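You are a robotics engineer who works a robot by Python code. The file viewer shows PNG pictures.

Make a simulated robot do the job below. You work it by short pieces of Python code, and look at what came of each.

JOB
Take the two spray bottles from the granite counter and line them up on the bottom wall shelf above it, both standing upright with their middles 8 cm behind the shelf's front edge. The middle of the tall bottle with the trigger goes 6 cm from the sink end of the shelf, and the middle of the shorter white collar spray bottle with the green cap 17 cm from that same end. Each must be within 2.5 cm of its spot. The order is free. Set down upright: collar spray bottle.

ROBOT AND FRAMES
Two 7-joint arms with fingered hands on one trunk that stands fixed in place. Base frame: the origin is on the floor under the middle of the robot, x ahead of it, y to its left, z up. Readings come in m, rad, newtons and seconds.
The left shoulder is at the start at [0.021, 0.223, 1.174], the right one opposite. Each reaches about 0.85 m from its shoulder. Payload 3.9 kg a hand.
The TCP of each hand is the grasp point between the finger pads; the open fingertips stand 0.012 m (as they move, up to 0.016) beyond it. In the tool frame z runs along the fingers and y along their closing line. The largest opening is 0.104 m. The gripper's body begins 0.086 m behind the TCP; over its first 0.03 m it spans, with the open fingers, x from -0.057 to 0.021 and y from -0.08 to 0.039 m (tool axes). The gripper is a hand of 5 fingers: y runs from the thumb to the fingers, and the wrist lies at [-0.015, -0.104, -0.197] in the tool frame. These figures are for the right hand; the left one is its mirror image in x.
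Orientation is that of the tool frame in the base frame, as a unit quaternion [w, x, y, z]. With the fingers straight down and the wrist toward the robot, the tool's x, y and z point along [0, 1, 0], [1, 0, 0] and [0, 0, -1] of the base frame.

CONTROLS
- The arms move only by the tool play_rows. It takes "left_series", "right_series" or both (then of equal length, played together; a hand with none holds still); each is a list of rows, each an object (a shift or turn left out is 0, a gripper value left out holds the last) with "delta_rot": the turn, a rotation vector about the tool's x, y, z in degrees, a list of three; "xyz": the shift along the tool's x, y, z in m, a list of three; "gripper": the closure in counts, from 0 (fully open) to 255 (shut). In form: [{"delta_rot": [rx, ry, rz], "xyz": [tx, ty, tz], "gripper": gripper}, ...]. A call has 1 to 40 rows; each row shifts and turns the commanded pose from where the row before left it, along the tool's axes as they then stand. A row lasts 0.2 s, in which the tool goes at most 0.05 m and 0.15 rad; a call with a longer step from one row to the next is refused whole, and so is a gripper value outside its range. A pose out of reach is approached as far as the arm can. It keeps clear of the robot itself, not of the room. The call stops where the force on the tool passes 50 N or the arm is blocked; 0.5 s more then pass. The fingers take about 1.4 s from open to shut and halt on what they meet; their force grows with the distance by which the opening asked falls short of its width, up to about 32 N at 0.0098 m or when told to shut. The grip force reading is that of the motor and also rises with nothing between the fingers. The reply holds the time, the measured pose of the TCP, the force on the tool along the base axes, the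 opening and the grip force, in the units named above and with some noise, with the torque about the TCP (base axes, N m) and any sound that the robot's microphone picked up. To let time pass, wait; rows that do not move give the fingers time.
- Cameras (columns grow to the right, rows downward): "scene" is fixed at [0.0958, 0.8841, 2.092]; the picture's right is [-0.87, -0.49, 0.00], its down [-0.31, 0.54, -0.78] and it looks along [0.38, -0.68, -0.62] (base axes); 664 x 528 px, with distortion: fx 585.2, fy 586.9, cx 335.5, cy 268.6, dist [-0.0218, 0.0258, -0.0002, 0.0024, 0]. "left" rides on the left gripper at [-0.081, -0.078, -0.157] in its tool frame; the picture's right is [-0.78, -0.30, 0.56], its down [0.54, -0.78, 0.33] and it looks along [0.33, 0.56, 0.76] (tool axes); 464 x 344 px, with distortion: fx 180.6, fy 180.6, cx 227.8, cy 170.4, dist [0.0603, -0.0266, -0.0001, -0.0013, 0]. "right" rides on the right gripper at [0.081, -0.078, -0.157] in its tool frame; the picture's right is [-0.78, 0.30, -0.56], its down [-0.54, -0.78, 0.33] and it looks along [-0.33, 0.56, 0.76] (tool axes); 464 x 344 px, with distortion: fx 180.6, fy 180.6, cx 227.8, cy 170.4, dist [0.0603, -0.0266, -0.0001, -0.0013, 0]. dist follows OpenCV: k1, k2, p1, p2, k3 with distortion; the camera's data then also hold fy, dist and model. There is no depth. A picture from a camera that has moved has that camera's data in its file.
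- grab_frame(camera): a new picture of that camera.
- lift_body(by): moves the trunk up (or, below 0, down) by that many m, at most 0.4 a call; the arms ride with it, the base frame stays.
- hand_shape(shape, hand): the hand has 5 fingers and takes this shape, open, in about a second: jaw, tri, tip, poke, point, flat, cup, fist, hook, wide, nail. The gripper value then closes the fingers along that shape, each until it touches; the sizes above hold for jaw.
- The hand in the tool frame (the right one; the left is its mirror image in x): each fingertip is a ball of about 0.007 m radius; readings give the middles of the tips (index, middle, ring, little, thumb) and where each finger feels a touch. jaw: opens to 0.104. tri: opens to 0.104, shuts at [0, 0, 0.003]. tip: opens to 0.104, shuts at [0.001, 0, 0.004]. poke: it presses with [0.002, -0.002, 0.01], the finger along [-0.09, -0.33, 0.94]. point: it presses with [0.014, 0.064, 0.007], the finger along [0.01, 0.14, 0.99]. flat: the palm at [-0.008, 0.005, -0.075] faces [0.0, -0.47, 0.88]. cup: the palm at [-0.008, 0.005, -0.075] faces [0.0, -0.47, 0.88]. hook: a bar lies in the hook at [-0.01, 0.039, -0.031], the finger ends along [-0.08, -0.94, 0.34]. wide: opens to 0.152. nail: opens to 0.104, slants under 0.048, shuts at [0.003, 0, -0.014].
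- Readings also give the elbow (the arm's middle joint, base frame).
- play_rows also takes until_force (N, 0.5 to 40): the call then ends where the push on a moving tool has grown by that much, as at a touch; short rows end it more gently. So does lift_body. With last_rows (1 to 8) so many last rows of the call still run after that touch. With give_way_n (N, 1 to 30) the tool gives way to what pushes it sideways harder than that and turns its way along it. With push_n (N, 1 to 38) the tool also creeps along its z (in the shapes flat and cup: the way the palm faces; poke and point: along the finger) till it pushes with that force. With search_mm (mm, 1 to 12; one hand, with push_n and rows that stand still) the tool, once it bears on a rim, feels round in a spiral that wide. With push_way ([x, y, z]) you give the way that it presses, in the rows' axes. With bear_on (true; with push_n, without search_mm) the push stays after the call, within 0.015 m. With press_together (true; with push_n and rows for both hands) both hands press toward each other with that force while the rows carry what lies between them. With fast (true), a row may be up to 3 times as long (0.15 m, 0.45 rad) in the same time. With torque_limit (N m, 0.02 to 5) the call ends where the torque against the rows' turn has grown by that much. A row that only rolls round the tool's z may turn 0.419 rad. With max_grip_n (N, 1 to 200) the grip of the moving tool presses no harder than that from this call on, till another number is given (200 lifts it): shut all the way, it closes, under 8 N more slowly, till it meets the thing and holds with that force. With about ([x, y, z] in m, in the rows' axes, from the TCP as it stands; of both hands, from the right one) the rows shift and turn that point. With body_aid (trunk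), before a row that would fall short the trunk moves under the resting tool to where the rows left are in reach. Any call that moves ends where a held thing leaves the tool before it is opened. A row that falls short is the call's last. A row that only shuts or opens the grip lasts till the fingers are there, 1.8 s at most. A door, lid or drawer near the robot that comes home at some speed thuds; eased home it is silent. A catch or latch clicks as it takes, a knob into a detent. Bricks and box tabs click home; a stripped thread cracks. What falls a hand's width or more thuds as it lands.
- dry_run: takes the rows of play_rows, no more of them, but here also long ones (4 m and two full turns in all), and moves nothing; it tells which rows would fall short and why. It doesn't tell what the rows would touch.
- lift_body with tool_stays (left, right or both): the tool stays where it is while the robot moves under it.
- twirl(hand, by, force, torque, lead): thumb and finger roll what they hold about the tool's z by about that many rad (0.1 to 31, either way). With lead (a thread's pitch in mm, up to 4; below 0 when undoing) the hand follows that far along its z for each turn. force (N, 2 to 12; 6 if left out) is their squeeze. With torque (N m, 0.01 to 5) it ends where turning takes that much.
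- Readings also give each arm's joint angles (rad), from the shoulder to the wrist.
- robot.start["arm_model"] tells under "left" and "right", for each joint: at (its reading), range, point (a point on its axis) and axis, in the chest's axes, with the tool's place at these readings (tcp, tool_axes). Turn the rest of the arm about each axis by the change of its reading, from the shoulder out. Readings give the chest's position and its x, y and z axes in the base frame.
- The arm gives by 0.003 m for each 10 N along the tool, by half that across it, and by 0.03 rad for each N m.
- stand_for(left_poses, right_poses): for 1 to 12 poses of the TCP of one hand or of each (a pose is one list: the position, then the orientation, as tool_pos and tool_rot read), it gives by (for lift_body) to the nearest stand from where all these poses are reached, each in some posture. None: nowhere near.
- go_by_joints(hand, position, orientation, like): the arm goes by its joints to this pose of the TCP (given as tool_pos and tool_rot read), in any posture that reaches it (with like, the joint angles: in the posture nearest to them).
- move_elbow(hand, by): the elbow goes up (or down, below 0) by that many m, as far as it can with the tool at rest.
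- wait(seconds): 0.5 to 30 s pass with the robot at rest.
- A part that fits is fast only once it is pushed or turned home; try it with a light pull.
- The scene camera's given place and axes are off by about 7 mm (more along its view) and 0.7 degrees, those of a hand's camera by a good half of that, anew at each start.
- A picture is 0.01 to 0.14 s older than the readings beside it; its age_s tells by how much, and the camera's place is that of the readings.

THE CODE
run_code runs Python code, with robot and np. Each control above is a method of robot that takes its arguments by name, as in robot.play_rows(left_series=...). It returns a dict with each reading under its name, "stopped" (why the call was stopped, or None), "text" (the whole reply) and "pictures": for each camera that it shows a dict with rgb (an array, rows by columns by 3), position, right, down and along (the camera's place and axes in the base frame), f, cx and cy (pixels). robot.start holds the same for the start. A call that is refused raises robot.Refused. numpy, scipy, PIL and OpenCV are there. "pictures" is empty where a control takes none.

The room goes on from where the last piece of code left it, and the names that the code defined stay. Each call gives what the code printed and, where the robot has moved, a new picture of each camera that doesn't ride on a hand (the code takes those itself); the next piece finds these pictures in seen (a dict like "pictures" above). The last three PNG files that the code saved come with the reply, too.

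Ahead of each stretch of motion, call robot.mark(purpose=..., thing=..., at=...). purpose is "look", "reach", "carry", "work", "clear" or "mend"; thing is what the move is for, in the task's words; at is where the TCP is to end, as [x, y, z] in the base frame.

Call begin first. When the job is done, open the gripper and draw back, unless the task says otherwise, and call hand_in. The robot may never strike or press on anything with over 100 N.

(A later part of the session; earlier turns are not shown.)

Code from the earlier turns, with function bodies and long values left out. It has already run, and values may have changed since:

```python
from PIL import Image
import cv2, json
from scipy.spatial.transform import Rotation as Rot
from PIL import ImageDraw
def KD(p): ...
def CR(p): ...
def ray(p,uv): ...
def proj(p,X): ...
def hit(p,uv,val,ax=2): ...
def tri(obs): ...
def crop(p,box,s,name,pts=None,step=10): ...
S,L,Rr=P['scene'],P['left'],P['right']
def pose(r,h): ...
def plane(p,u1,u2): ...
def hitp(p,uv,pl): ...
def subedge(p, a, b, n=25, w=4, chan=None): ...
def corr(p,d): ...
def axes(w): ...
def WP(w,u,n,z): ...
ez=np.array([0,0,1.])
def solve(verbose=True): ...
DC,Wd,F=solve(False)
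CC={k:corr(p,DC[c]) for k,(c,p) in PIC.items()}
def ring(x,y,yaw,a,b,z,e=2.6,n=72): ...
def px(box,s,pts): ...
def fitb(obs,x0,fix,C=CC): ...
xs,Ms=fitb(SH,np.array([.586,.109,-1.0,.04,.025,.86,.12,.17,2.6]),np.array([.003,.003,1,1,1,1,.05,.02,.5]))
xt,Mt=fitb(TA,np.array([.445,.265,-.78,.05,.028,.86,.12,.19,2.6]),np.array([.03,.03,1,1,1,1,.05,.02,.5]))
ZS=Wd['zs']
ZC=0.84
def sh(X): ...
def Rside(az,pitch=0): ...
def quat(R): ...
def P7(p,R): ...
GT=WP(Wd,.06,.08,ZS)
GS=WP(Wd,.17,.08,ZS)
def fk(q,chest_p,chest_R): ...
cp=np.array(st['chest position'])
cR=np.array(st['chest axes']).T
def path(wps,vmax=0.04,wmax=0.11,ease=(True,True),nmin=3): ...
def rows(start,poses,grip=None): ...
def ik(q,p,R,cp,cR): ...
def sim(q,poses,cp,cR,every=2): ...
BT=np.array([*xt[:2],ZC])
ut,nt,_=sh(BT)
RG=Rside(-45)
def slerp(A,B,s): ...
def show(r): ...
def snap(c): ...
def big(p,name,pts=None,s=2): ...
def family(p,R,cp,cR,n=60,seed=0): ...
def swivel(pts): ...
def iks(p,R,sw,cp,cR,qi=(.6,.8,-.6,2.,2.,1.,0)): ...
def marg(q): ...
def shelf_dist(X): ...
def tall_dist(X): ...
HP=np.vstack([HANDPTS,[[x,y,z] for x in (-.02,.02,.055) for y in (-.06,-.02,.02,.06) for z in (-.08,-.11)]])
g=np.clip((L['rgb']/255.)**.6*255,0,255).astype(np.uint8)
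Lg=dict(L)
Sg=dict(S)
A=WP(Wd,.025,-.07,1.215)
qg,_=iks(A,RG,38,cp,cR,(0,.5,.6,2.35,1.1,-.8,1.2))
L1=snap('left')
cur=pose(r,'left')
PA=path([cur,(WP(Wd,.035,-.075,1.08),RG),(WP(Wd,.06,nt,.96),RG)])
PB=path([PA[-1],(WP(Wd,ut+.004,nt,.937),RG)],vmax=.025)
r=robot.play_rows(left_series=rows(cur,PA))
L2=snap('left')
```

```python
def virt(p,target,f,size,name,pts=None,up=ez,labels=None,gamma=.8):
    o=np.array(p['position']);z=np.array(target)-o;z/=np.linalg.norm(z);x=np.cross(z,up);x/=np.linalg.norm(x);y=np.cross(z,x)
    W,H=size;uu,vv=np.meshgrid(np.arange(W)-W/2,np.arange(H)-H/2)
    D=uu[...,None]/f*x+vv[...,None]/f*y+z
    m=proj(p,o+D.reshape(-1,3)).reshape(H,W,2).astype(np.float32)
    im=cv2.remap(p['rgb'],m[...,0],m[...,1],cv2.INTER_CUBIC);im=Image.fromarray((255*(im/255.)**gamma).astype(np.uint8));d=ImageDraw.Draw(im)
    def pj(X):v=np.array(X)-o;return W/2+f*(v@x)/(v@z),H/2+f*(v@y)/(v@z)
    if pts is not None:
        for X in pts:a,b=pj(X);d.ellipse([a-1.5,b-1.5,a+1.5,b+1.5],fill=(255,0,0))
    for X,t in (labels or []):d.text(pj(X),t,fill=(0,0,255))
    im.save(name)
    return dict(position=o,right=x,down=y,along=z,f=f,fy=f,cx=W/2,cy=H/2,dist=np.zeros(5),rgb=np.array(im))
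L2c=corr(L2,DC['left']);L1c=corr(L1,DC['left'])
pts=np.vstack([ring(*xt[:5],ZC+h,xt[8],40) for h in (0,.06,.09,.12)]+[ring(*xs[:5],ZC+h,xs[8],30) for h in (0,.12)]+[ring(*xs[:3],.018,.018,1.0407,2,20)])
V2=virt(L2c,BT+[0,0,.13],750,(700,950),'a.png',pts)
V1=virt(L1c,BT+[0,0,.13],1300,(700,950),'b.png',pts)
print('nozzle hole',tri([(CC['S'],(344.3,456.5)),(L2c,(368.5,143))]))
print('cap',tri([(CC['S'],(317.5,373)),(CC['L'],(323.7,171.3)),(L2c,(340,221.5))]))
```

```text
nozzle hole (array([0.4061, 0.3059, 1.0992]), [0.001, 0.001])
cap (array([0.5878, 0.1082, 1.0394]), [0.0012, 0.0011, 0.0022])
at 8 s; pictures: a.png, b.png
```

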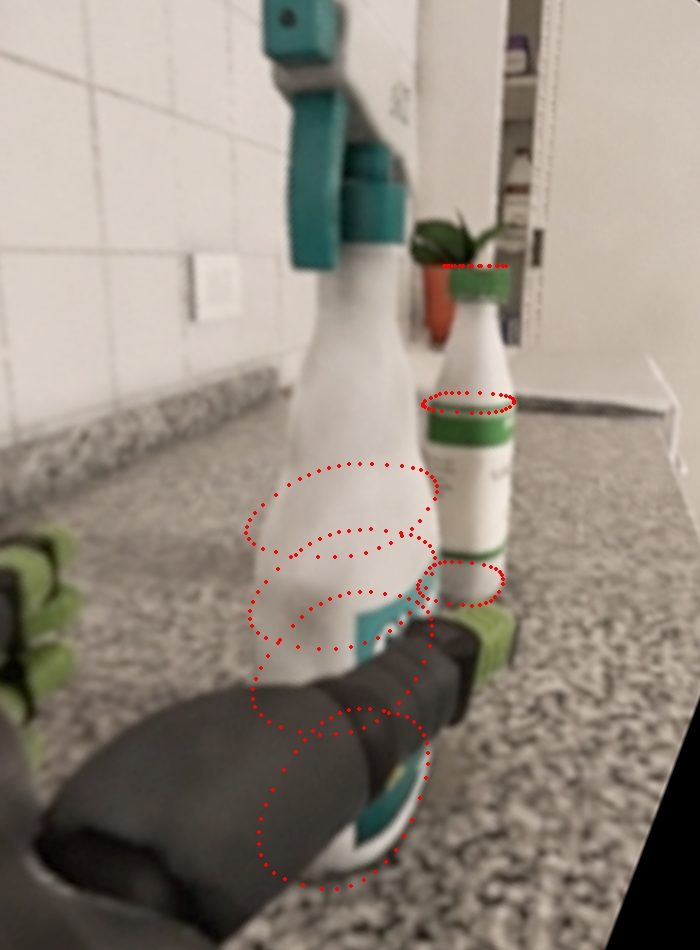

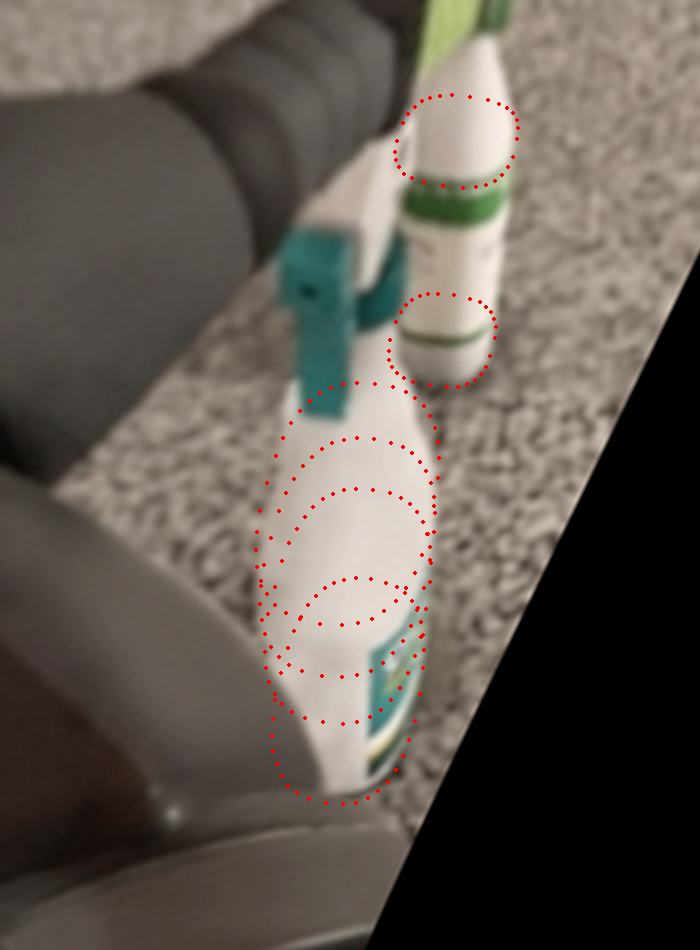

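```python
cur=pose(r,'left');G1=WP(Wd,ut+.002,nt-.0005,.931)
PB=path([(cur[0],cur[1]),(WP(Wd,.10,nt,.942),RG),(G1,RG)],vmax=.025)
rw=rows(cur,PB);print(robot.dry_run(left_series=rw)['text'])
robot.mark(purpose='reach',thing='tall spray bottle with the trigger',at=[float(v) for v in G1])
r=robot.play_rows(left_series=rw+[{'gripper':255}]);show(r);print(r['text'])
L3=snap('left');L3c=corr(L3,DC['left']);V3=virt(L3c,BT+[0,0,.15],480,(700,950),'a.png',pts)
crop(snap('scene'),(270,355,420,528),6,'b.png')
```

```text
every row is in reach
left fingertips at the last pose, as now bent (base frame): [[0.49, 0.302, 0.937], [0.491, 0.302, 0.92], [0.489, 0.305, 0.903], [0.474, 0.316, 0.888], [0.406, 0.219, 0.931]]
stopped None t 12.8 tcp [0.4485 0.2624 0.93  ] shelf [ 0.1553 -0.1003  0.93  ] az -45.1 x [ 0.008  0.006 -1.   ] F [1.1, 0.6, 0.1] T [0.21, -0.23, -0.1] gap 0.0453 32.1 q [0.447, 1.274, -1.246, 2.096, 1.986, 0.929, 0.634] elbow [-0.302  -0.1762  1.0727] chest [-0.0185, 0.0008, 1.1749]
clock: 12.8
left_tool_pos: [0.4485, 0.2624, 0.93]
left_tool_rot: [0.655, 0.274, 0.651, -0.268]
left_ft_force: [1.1, 0.6, 0.1]
left_wrist_torque: [0.21, -0.23, -0.1]
left_finger_gap: 0.0453
left_gripper_force: 32.1
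left_shape: jaw
left_fingertips: [[-0.0058, 0.0348, 0.0032], [0.0111, 0.0353, 0.0037], [0.0284, 0.0358, 0.0006], [0.0427, 0.0348, -0.0123], [-0.0017, -0.0286, 0.0021]]
left_touch: [[-0.0062, 0.0309, 0.0039], [0.0113, 0.0311, 0.0036], [0.0283, 0.0308, -0.0002], [0.0431, 0.0302, -0.0119], [0.0006, -0.0255, 0.0029]]
left_joint angles: [0.447, 1.274, -1.246, 2.096, 1.986, 0.929, 0.634]
left_elbow: [0.071, 0.5315, 1.0727]
right_tool_pos: [0.4636, -0.1071, 1.3856]
right_tool_rot: [0.0, 0.708, 0.706, -0.001]
right_ft_force: [0.1, -0.4, 0.2]
right_wrist_torque: [-0.01, 0.03, -0.01]
right_finger_gap: 0.1037
right_gripper_force: 0.0
right_shape: jaw
right_fingertips: [[0.006, 0.0576, 0.0033], [-0.0106, 0.0592, 0.0046], [-0.028, 0.0589, 0.0004], [-0.0433, 0.0571, -0.0192], [0.0001, -0.0591, 0.0022]]
right_joint angles: [2.494, 0.394, -1.576, 1.21, -1.393, 1.73, -2.311]
right_elbow: [0.22, -0.3321, 1.4133]
left joints allow a turn about the tool's z of: [4.712, -0.698]
trunk travel left (down, up): [-0.289, 0.102]
chest position: [-0.0185, 0.0008, 1.1749]
chest axes: [[0.9992, -0.0001, -0.0396], [0.0001, 1.0, -0.0013], [0.0396, 0.0013, 0.9992]]
at 13 s; pictures: scene, a.png, b.png
```

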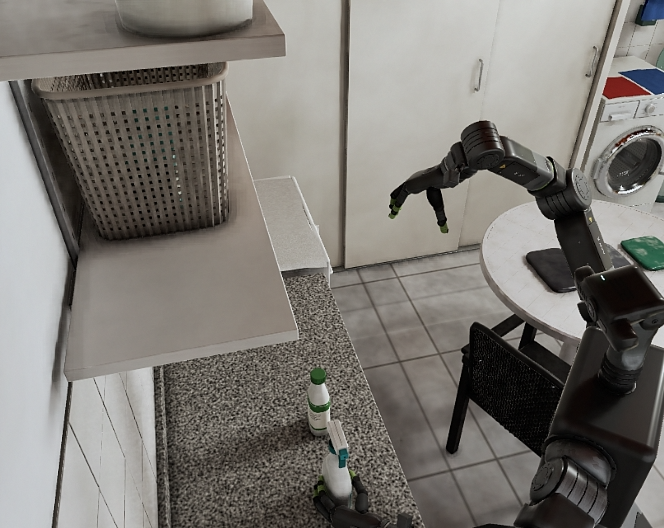

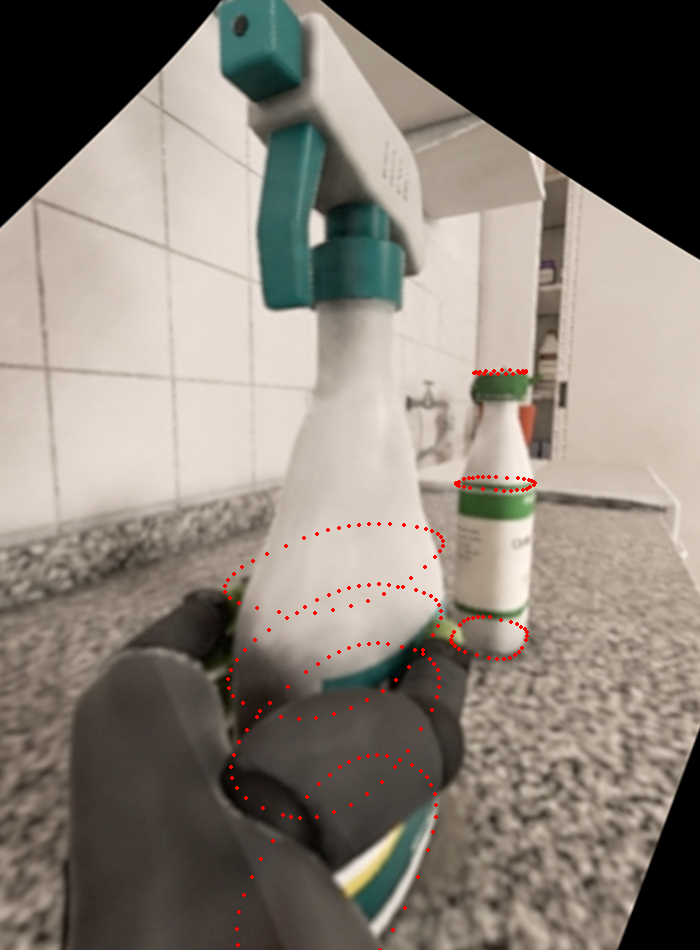

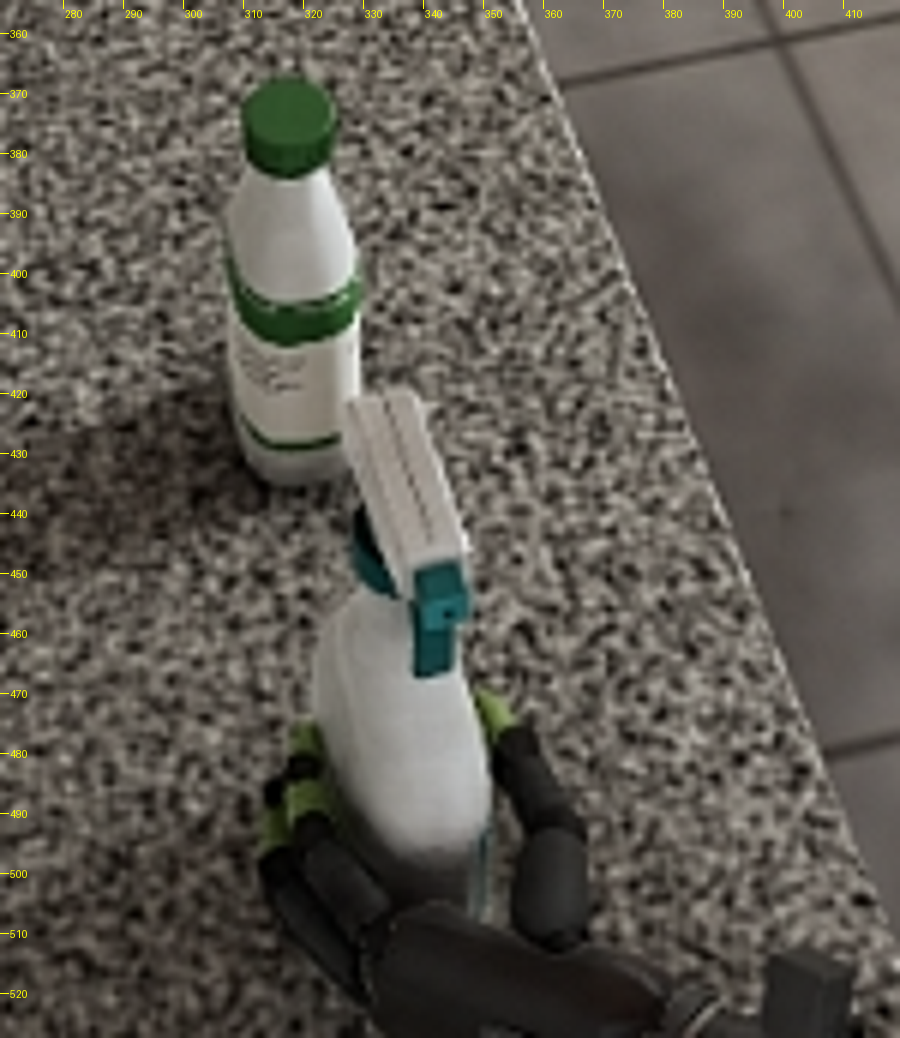

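```python
rg1=r;pg1=pose(r,'left')
robot.mark(purpose='carry',thing='tall spray bottle with the trigger',at=[float(v) for v in GT+[0,0,.09]])
r=robot.lift_body(by=0.1);show(r);print(r['text'])
L4=snap('left');S4=snap('scene')
a=np.hstack([L3['rgb'],L4['rgb']]);Image.fromarray(a).resize((1856,688),Image.BICUBIC).save('a.png')
crop(S4,(270,355,420,528),6,'b.png')
```

```text
stopped None t 14.7 tcp [0.4488 0.263  1.0314] shelf [ 0.1551 -0.0997  1.0314] az -45.0 x [ 0.002 -0.006 -1.   ] F [-0.5, 0.0, -8.4] T [-0.01, 0.03, -0.02] gap 0.0441 31.5 q [0.08, 1.18, -0.817, 2.066, 1.977, 0.766, 0.56] elbow [-0.3202 -0.208   1.1389] chest [-0.0289, 0.0019, 1.2752]
clock: 14.7
left_tool_pos: [0.4488, 0.263, 1.0314]
left_tool_rot: [0.655, 0.269, 0.652, -0.272]
left_ft_force: [-0.5, 0.0, -8.4]
left_wrist_torque: [-0.01, 0.03, -0.02]
left_finger_gap: 0.0441
left_gripper_force: 31.5
left_shape: jaw
left_fingertips: [[-0.006, 0.0337, 0.0037], [0.0123, 0.0356, 0.0045], [0.0277, 0.0346, 0.0], [0.0432, 0.034, -0.0125], [-0.0004, -0.0306, 0.0036]]
left_touch: [[-0.0051, 0.0298, 0.004], [0.0105, 0.0304, 0.0043], [0.0283, 0.0298, -0.0001], [0.0426, 0.0298, -0.0119], [0.0006, -0.025, 0.0032]]
left_joint angles: [0.08, 1.18, -0.817, 2.066, 1.977, 0.766, 0.56]
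left_elbow: [0.0356, 0.5218, 1.1389]
right_tool_pos: [0.4655, -0.1091, 1.4848]
right_tool_rot: [0.0, 0.708, 0.707, 0.001]
right_ft_force: [0.2, -0.6, 0.0]
right_wrist_torque: [0.02, 0.01, 0.0]
right_finger_gap: 0.1037
right_gripper_force: 0.2
right_shape: jaw
right_fingertips: [[0.006, 0.0576, 0.0033], [-0.0106, 0.0592, 0.0046], [-0.028, 0.0589, 0.0004], [-0.0433, 0.0571, -0.0192], [0.0001, -0.0591, 0.0022]]
right_joint angles: [2.323, 0.374, -1.365, 1.182, -1.573, 1.833, -2.321]
right_elbow: [0.2357, -0.3254, 1.4911]
trunk travel left (down, up): [-0.389, 0.002]
chest position: [-0.0289, 0.0019, 1.2752]
chest axes: [[1.0, 0.0, -0.0017], [0.0, 1.0, -0.0014], [0.0017, 0.0014, 1.0]]
at 15 s; pictures: scene, a.png, b.png
```

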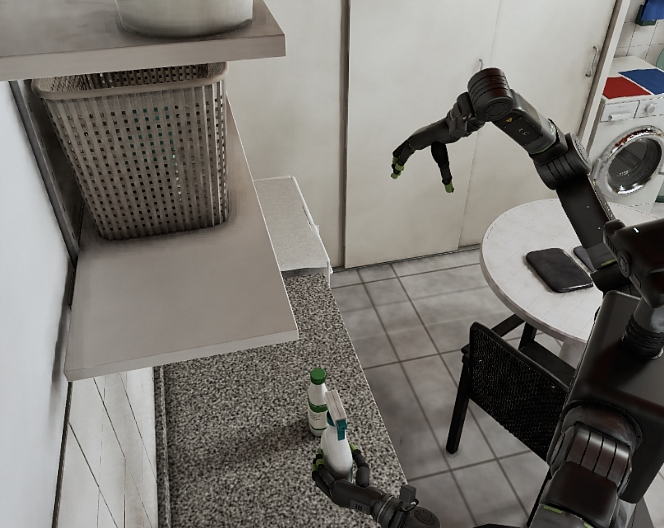

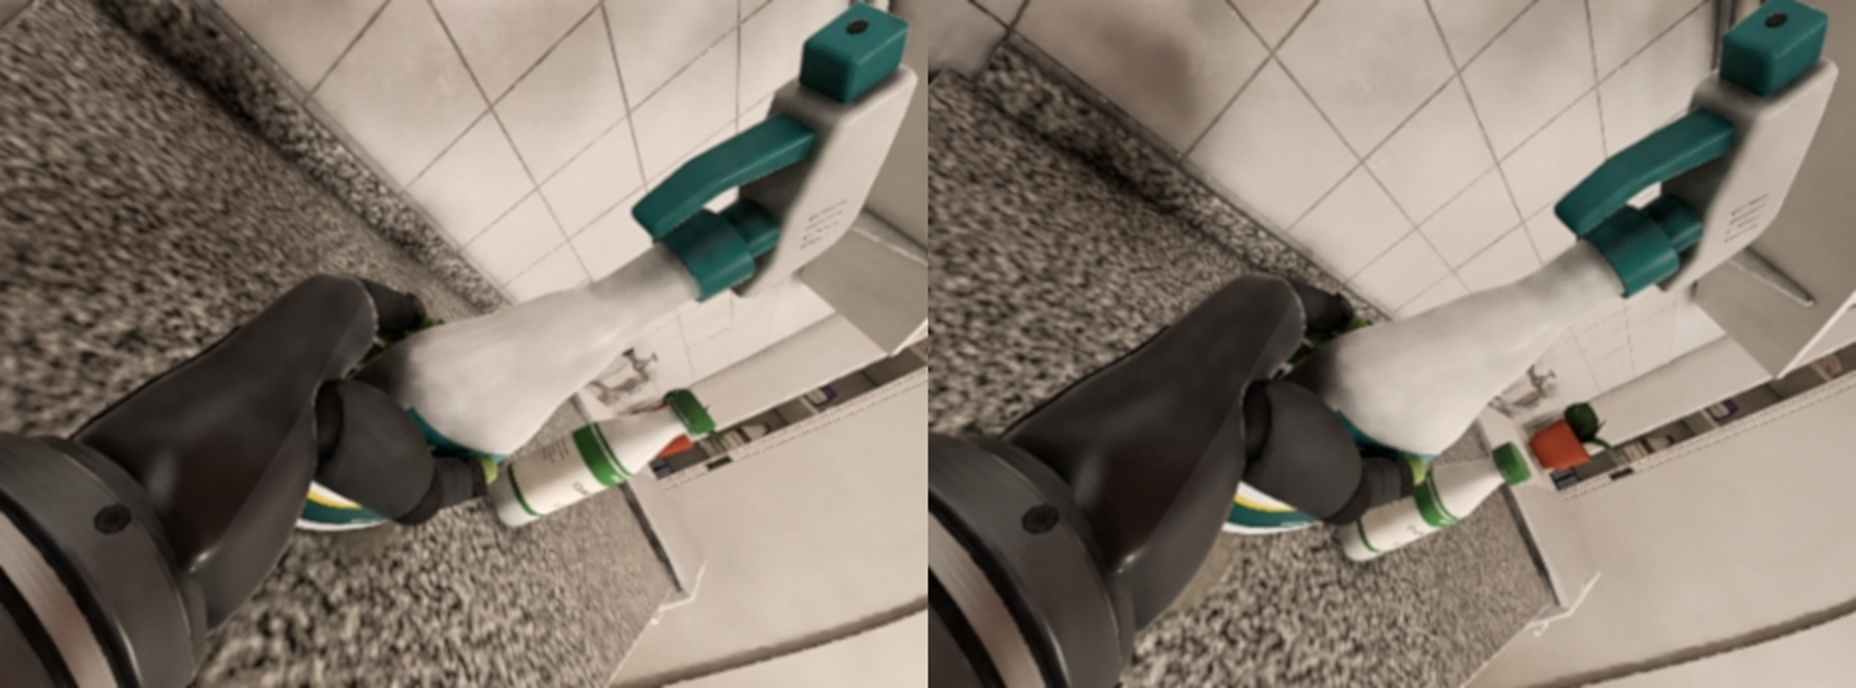

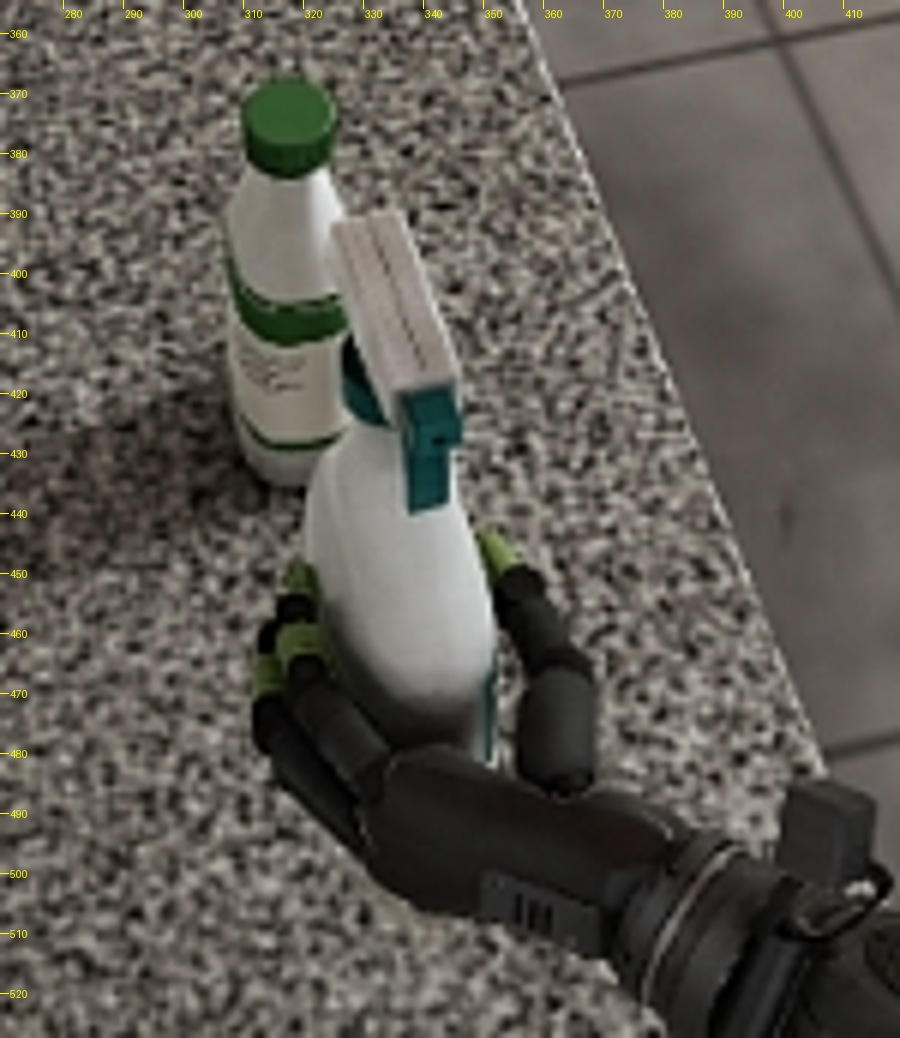

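```python
cp2=np.array(r['chest position']);cR2=np.array(r['chest axes']).T
cur=pose(r,'left');qn=np.array(r['left_joint angles']);print('swivel',swivel(fk(qn,cp2,cR2)[2]))
H1=pg1[0][2]-ZC;print(H1)
def W(u,n,z,az):return (WP(Wd,u,n,z),Rside(az))
zt=ZS+H1
V={'a':[W(.21,-.085,1.28,-15),W(.15,-.11,1.55,12),W(.05,-.09,zt+.035,27),W(.058,.08,zt+.022,32)],
   'b':[W(.2,-.07,1.28,-30),W(.14,-.10,1.55,-10),W(.06,-.085,zt+.035,8),W(.058,.08,zt+.022,32)],
   'c':[W(.17,-.06,1.26,-45),W(.12,-.095,1.52,-30),W(.07,-.08,zt+.035,0),W(.058,.08,zt+.022,32)],
   'd':[W(.23,-.085,1.26,-5),W(.18,-.10,1.52,10),W(.09,-.085,zt+.035,20),W(.058,.08,zt+.022,32)],
   'e':[W(.25,-.075,1.26,-20),W(.21,-.095,1.52,-5),W(.12,-.08,zt+.035,12),W(.058,.08,zt+.022,32)]}
for k,v in V.items():
    PC=path([cur]+v,vmax=.04,wmax=.1);print(k,len(PC),robot.dry_run(left_series=rows(cur,PC))['text'].split('\n')[0])
```

```text
swivel 92.76842479921208
0.09000000000000008
a 25 every row is in reach
b 25 left hand would fall short: row 7, 8, 9, 10, 11, 12, 13, 14, 15, 16, 17, 18, 19, 20, 21 (row 7: joint 5 at its end (1 is at the shoulder); short by 0.036 m and 0.035 rad; another posture of the arm reaches the last pose; with body_aid the robot looks for a place from which the rows are in reach)
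c 27 left hand would fall short: row 7, 8, 9, 10, 11, 12, 13, 14, 15, 16, 17, 18, 19, 20, 21, 22, 23, 24, 25, 26, 27 (row 7: joint 5 at its end (1 is at the shoulder); short by 0.009 m and 0.0 rad; another posture of the arm reaches the last pose; with body_aid the robot looks for a place from which the rows are in reach)
d 26 every row is in reach
e 25 every row is in reach
at 15 s; pictures: scene
```

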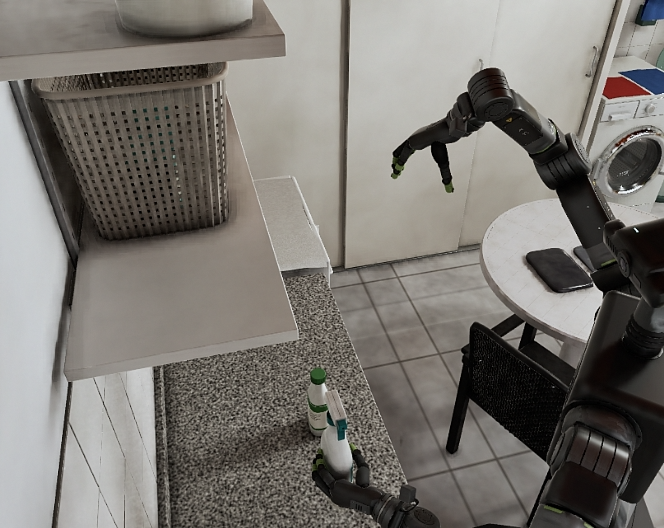

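```python
def cloud(pg,M):  # bottle points in the tool frame
    return (M-pg[0])@pg[1]
head=np.array([WP(Wd,ut+du,nt+dn,z) for du in (-.062,.045) for dn in (-.014,.014) for z in (1.07,1.112)])
CT=cloud(pg1,np.vstack([Mt[::3],head]))
def box_dist(X,lo,hi):
    s=sh(X);return np.linalg.norm(np.maximum(np.maximum(np.array(lo)-s,s-np.array(hi)),0),axis=-1)
def densify(C):
    rng=np.random.default_rng(0);i=rng.integers(len(C),size=(1500,2));t=rng.random((1500,1));return np.vstack([C,C[i[:,0]]*t+C[i[:,1]]*(1-t)])
CTd=densify(CT)
RHP=np.array([[.387,-.027,1.644],[.4655,-.109,1.485],[.405,-.109,1.485],[.362,-.122,1.68],[.525,-.11,1.49]])
def clear(poses,C):
    for i,(p,R) in enumerate(poses):
        X=p+C@R.T;H=p+HP@R.T;w=p+R@[.015,-.104,-.197]
        print(i,sh(p).round(3),'az %.0f'%np.degrees(np.arctan2(R[1,2],R[0,2])),'shelf %.3f hand %.3f upper %.3f basket %.3f rhand %.3f'%(shelf_dist(X).min(),shelf_dist(H).min(),box_dist(X,(0,0,1.9),(1,.3,1.93)).min(),box_dist(np.vstack([X,H]),(.25,.04,ZS),(.6,.3,1.8)).min(),np.linalg.norm(RHP-w,axis=1).min()))
v=[W(.22,-.085,1.27,-9),W(.16,-.105,1.52,10),W(.075,-.085,zt+.03,23),W(.058,.082,zt+.02,33)]
PC=path([cur]+v,vmax=.038,wmax=.1);clear(PC,CTd)
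rw=rows(cur,PC);d=robot.dry_run(left_series=rw)['text'];print(d)
```

```text
0 [ 0.16  -0.099  1.04 ] az -43 shelf 0.327 hand 0.456 upper 0.682 basket 0.361 rhand 0.651
1 [ 0.169 -0.096  1.059] az -40 shelf 0.308 hand 0.442 upper 0.664 basket 0.341 rhand 0.625
2 [ 0.181 -0.094  1.085] az -35 shelf 0.281 hand 0.422 upper 0.637 basket 0.313 rhand 0.588
3 [ 0.193 -0.091  1.118] az -30 shelf 0.247 hand 0.397 upper 0.603 basket 0.279 rhand 0.544
4 [ 0.204 -0.088  1.153] az -24 shelf 0.212 hand 0.362 upper 0.568 basket 0.245 rhand 0.498
5 [ 0.212 -0.087  1.19 ] az -19 shelf 0.176 hand 0.326 upper 0.531 basket 0.210 rhand 0.454
6 [ 0.218 -0.085  1.226] az -14 shelf 0.140 hand 0.289 upper 0.494 basket 0.176 rhand 0.412
7 [ 0.22  -0.085  1.263] az -10 shelf 0.105 hand 0.253 upper 0.457 basket 0.144 rhand 0.374
8 [ 0.219 -0.086  1.3  ] az -6 shelf 0.073 hand 0.216 upper 0.420 basket 0.116 rhand 0.341
9 [ 0.214 -0.088  1.337] az -3 shelf 0.052 hand 0.180 upper 0.384 basket 0.098 rhand 0.314
10 [ 0.206 -0.092  1.373] az -0 shelf 0.051 hand 0.145 upper 0.349 basket 0.095 rhand 0.292
11 [ 0.197 -0.096  1.409] az 2 shelf 0.055 hand 0.113 upper 0.314 basket 0.101 rhand 0.277
12 [ 0.186 -0.1    1.444] az 5 shelf 0.058 hand 0.084 upper 0.280 basket 0.110 rhand 0.267
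13 [ 0.174 -0.103  1.479] az 7 shelf 0.060 hand 0.061 upper 0.246 basket 0.118 rhand 0.257
14 [ 0.162 -0.105  1.514] az 10 shelf 0.059 hand 0.053 upper 0.213 basket 0.122 rhand 0.235
15 [ 0.149 -0.104  1.549] az 12 shelf 0.057 hand 0.057 upper 0.180 basket 0.127 rhand 0.219
16 [ 0.133 -0.103  1.583] az 14 shelf 0.059 hand 0.057 upper 0.148 basket 0.135 rhand 0.210
17 [ 0.117 -0.1    1.616] az 16 shelf 0.053 hand 0.055 upper 0.116 basket 0.144 rhand 0.209
18 [ 0.099 -0.096  1.648] az 19 shelf 0.048 hand 0.061 upper 0.087 basket 0.155 rhand 0.214
19 [ 0.078 -0.088  1.677] az 22 shelf 0.051 hand 0.077 upper 0.059 basket 0.168 rhand 0.224
20 [ 0.067 -0.056  1.679] az 26 shelf 0.032 hand 0.066 upper 0.041 basket 0.158 rhand 0.227
21 [ 0.062 -0.02   1.678] az 29 shelf 0.029 hand 0.061 upper 0.040 basket 0.138 rhand 0.238
22 [0.06  0.017 1.675] az 30 shelf 0.027 hand 0.059 upper 0.043 basket 0.125 rhand 0.255
23 [0.058 0.049 1.673] az 32 shelf 0.024 hand 0.057 upper 0.045 basket 0.123 rhand 0.272
24 [0.058 0.071 1.67 ] az 33 shelf 0.022 hand 0.053 upper 0.047 basket 0.123 rhand 0.286
25 [0.058 0.082 1.669] az 33 shelf 0.020 hand 0.052 upper 0.049 basket 0.123 rhand 0.293
every row is in reach
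left fingertips at the last pose, as now bent (base frame): [[0.492, 0.488, 1.676], [0.491, 0.489, 1.658], [0.488, 0.487, 1.642], [0.479, 0.48, 1.627], [0.526, 0.434, 1.67]]
at 15 s; pictures: scene
```

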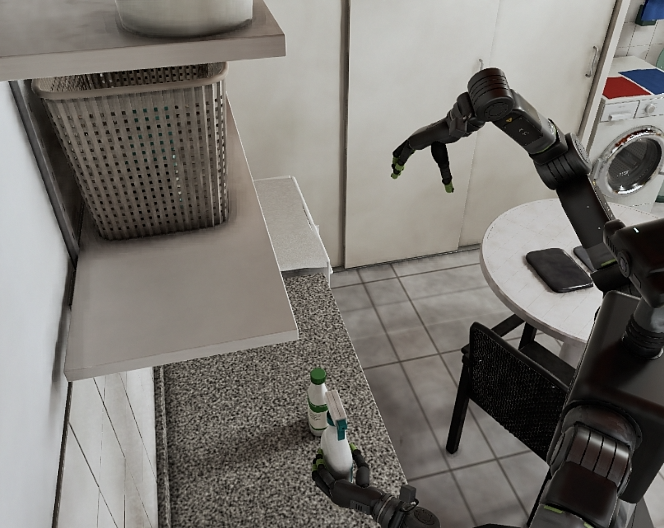

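```python
v=[W(.22,-.085,1.27,-9),W(.165,-.108,1.51,9),W(.10,-.10,zt-.005,19),W(.068,-.05,zt+.031,26),W(.059,.083,zt+.02,33)]
PC=path([cur]+v,vmax=.038,wmax=.1);clear(PC[15:],CTd)
rw=rows(cur,PC);d=robot.dry_run(left_series=rw)['text'];print(d)
if d.startswith('every row'):
    r=robot.play_rows(left_series=rw);show(r);print(r.get('left_touch'))
    L5=snap('left');S5=snap('scene')
    shelfpts=np.array([WP(Wd,u,0,ZS) for u in np.arange(0,.3,.02)]+[WP(Wd,0,n,ZS) for n in np.arange(0,.29,.02)]+[GT,GS])
    big(L5,'a.png',proj(corr(L5,DC['left']),shelfpts))
    crop(S5,(120,40,420,400),3,'b.png',proj(CC['S'],shelfpts),step=20)
```

```text
0 [ 0.153 -0.108  1.543] az 11 shelf 0.061 hand 0.058 upper 0.186 basket 0.127 rhand 0.220
1 [ 0.138 -0.106  1.577] az 13 shelf 0.061 hand 0.062 upper 0.154 basket 0.135 rhand 0.211
2 [ 0.121 -0.104  1.609] az 16 shelf 0.059 hand 0.058 upper 0.124 basket 0.144 rhand 0.208
3 [ 0.102 -0.101  1.641] az 19 shelf 0.053 hand 0.062 upper 0.095 basket 0.155 rhand 0.211
4 [ 0.083 -0.084  1.666] az 22 shelf 0.041 hand 0.066 upper 0.065 basket 0.162 rhand 0.218
5 [ 0.069 -0.053  1.68 ] az 26 shelf 0.032 hand 0.065 upper 0.039 basket 0.155 rhand 0.228
6 [ 0.064 -0.017  1.68 ] az 29 shelf 0.031 hand 0.063 upper 0.038 basket 0.135 rhand 0.238
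7 [0.061 0.019 1.678] az 31 shelf 0.029 hand 0.062 upper 0.040 basket 0.124 rhand 0.254
8 [0.059 0.05  1.675] az 32 shelf 0.026 hand 0.059 upper 0.043 basket 0.122 rhand 0.272
9 [0.059 0.072 1.671] az 33 shelf 0.022 hand 0.054 upper 0.046 basket 0.122 rhand 0.286
10 [0.059 0.083 1.669] az 33 shelf 0.020 hand 0.052 upper 0.049 basket 0.122 rhand 0.293
every row is in reach
left fingertips at the last pose, as now bent (base frame): [[0.494, 0.488, 1.676], [0.493, 0.489, 1.658], [0.49, 0.487, 1.642], [0.48, 0.48, 1.627], [0.528, 0.434, 1.671]]
stopped None t 21.0 tcp [0.5088 0.4564 1.6693] shelf [0.0611 0.0797 1.6693] az 32.8 x [-0.001  0.004 -1.   ] F [0.3, -0.4, -8.4] T [0.02, 0.03, 0.0] gap 0.0435 32.1 q [1.78, 0.204, -0.192, 1.21, 2.176, 1.6, -1.363] elbow [ 0.0467 -0.175   1.3633] chest [-0.0261, 0.0019, 1.2768]
[[-0.006, 0.0306, 0.0041], [0.0117, 0.0302, 0.0036], [0.0284, 0.0301, 0.0004], [0.0432, 0.0291, -0.0125], [-0.0004, -0.0253, 0.0027]]
at 21 s; pictures: scene, a.png, b.png
```

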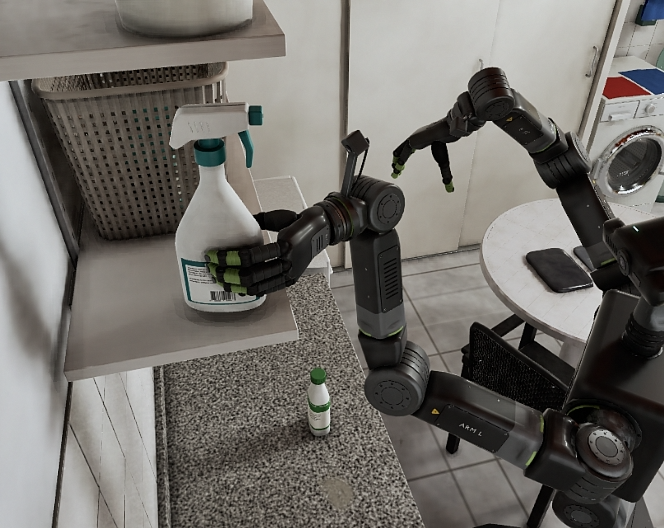

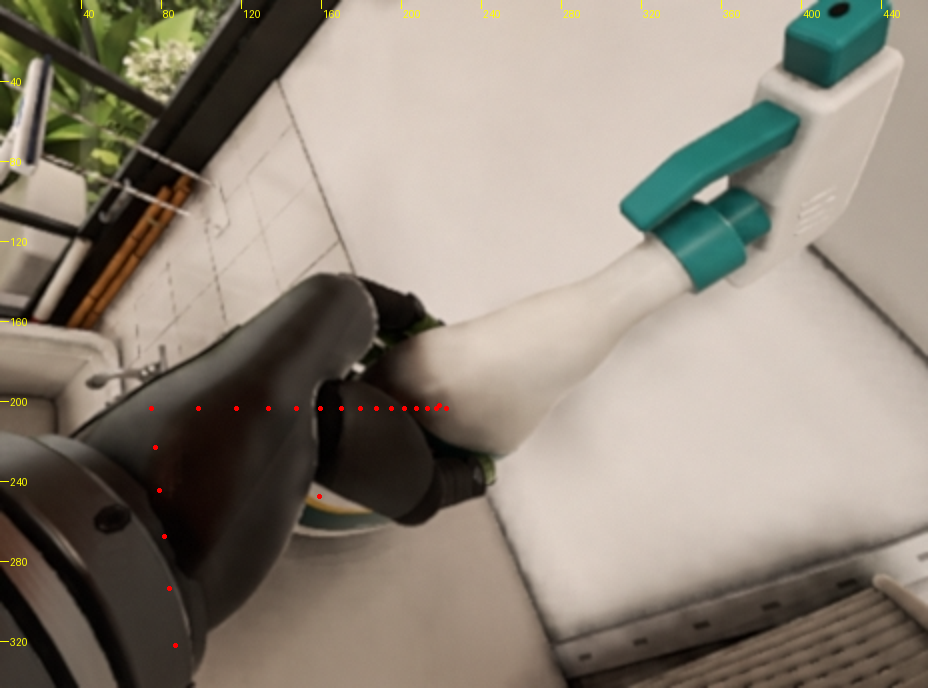

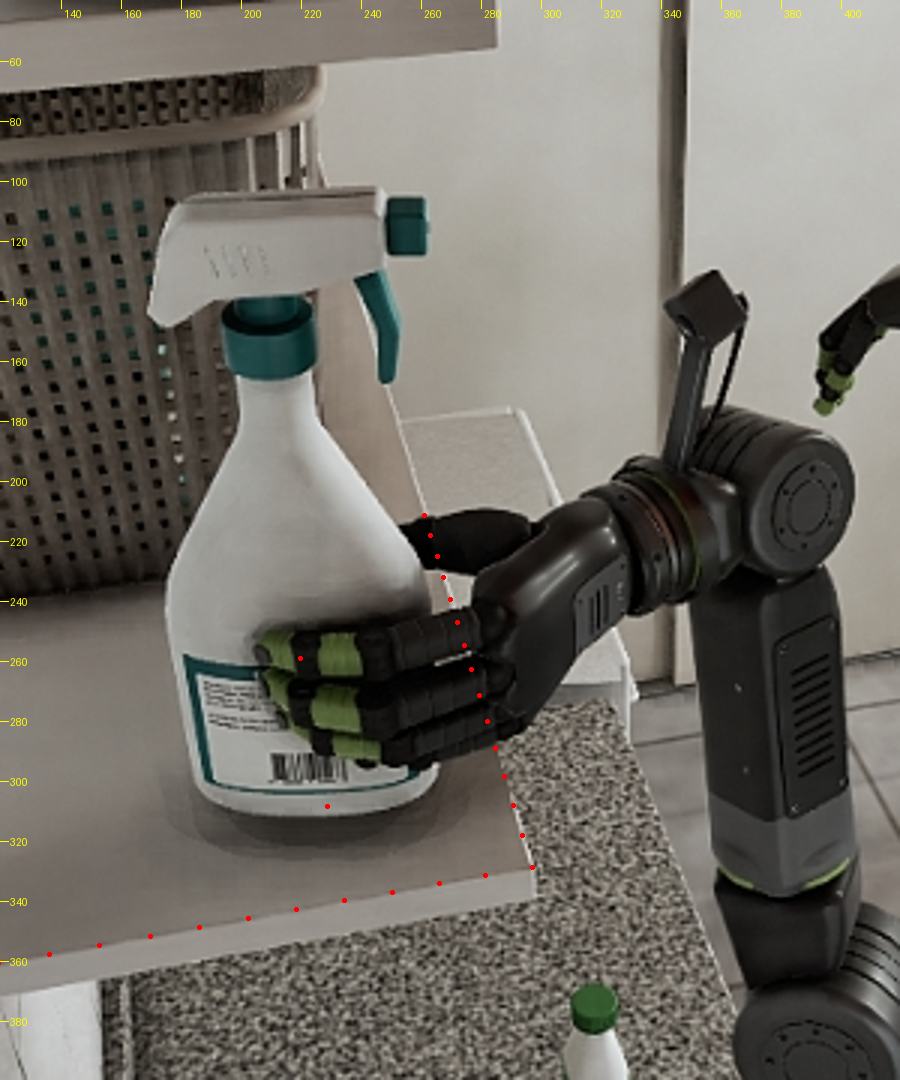

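```python
p5=pose(r,'left')
def dark(p,c,w=6):
    g=p['rgb'].astype(float)[...,1];u0,v0=int(c[0]),int(c[1]);v1=max(v0-w,0);s=g[v1:v0+w+1,u0-w:u0+w+1];m=np.clip(np.median(s)*.6-s,0,None)
    vv,uu=np.mgrid[v1:v0+w+1,u0-w:u0+w+1];return np.array([(uu*m).sum(),(vv*m).sum()])/m.sum()
hs=[dark(p,c) for p,c in ((L3,(428,13)),(L4,(424,10)),(L5,(419,5)))];print(hs)
nz=np.array([0.4061,0.3059,1.0992]);print(proj(L3c,nz))
L5c=corr(L5,DC['left'])
X,e=tri([(L5c,hs[2]),(CC['S'],(262.5,115.5))]);print(e,'tool now',(X-p5[0])@p5[1],'at grasp',(nz-pg1[0])@pg1[1])
Mtool=cloud(pg1,np.vstack([Mt[::2],nz,ring(*xt[:3],.0,.0,1.05,2,1)]))
Xw=p5[0]+Mtool@p5[1].T
crop(S5,(150,80,330,340),4,'a.png',proj(CC['S'],Xw))
a=np.hstack([L3['rgb'],L5['rgb']]);Image.fromarray(a).resize((1856,688),Image.BICUBIC).save('b.png')
print(sh(p5[0]+p5[1]@cloud(pg1,BT[None])[0]))
```

```text
[array([428.1596,  13.391 ]), array([423.5036,  10.0218]), array([419.0323,   4.5264])]
[[426.6976  11.5576]]
[0.0014, 0.0014] tool now [-0.1648  0.0077 -0.0642] at grasp [-0.1693  0.0024 -0.0604]
[0.0593 0.0761 1.5793]
at 21 s; pictures: a.png, b.png
```

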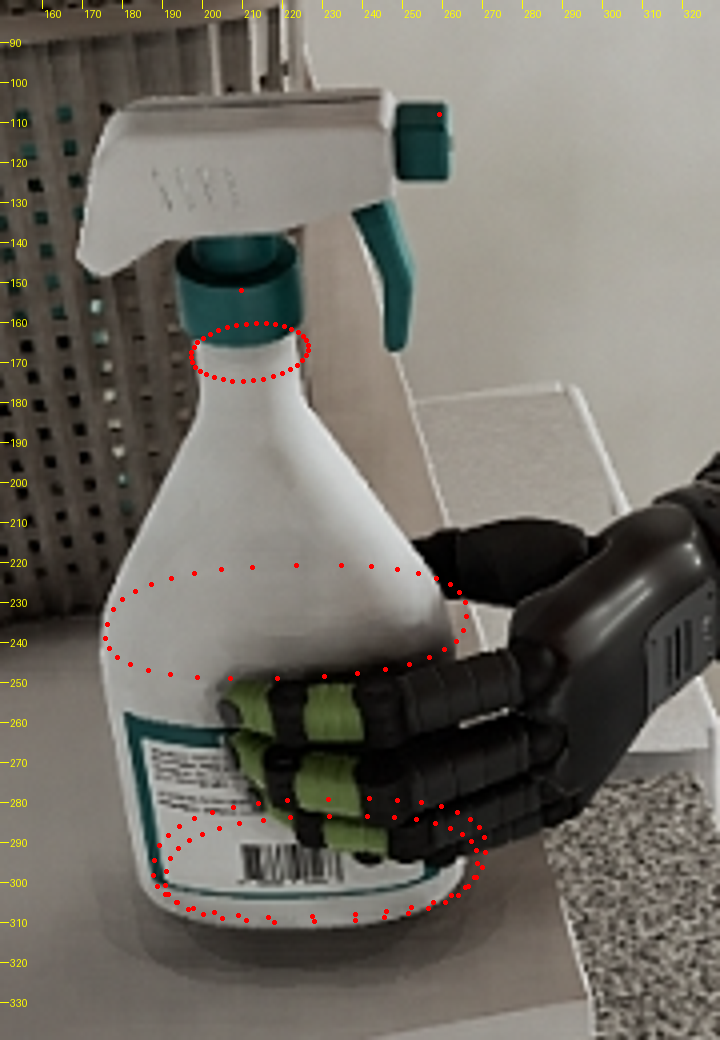

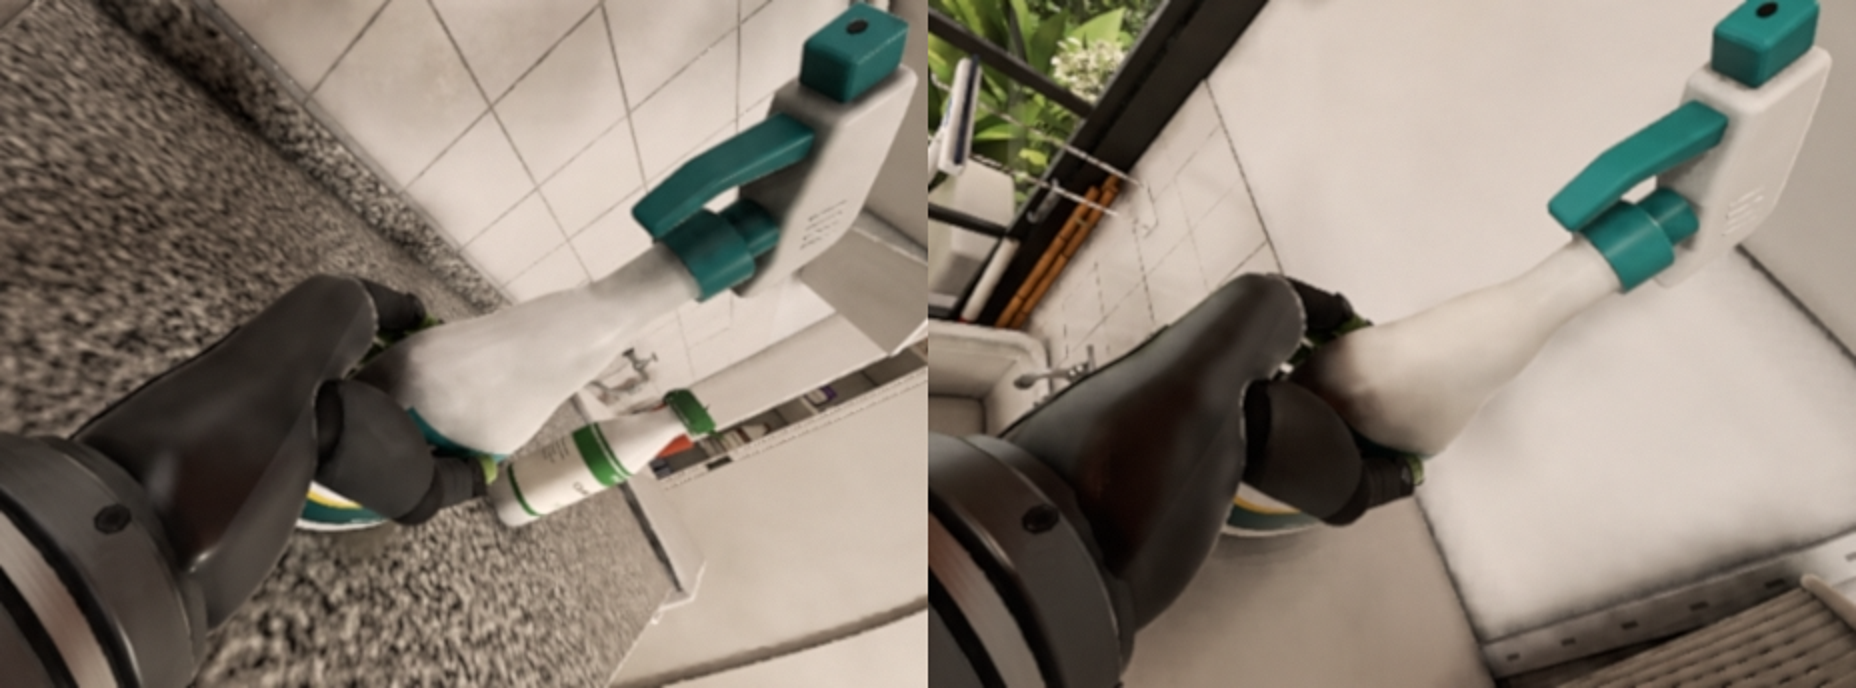

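```python
def level(R,up):
    v=R@(np.array(up)/np.linalg.norm(up));ax=np.cross(v,ez);return Rot.from_rotvec(ax/np.linalg.norm(ax)*np.arcsin(np.linalg.norm(ax))).as_matrix()@R
cur=pose(r,'left');Rl_=level(cur[1],(-1,.033,-.015))
u_,n_=.0600,.0825
poses=[(WP(Wd,.0607,.081,1.664),slerp(cur[1],Rl_,.5)),(WP(Wd,u_,n_,1.659),Rl_)]+[(WP(Wd,u_,n_,z),Rl_) for z in np.arange(1.657,1.636,-.0015)]
robot.mark(purpose='carry',thing='tall spray bottle with the trigger',at=[float(v) for v in WP(Wd,u_,n_,zt)])
r=robot.play_rows(left_series=rows(cur,poses),until_force=6);show(r)
L6=snap('left');S6=snap('scene');crop(S6,(150,80,330,350),4,'a.png')
```

```text
stopped stopped in row 11 (left hand): the force on the tool changed by as much as was asked; the commanded pose now lies on the row's line, as far along as the tool got t 23.7 tcp [0.5091 0.4596 1.6515] shelf [0.0591 0.0822 1.6515] az 32.7 x [-0.036  0.016 -0.999] F [0.2, 0.0, -4.1] T [-0.02, 0.0, -0.03] gap 0.0435 31.7 q [1.714, 0.222, -0.183, 1.288, 2.183, 1.606, -1.405] elbow [ 0.0458 -0.1663  1.3434] chest [-0.0268, 0.0012, 1.2794]
at 24 s; pictures: scene, a.png
```

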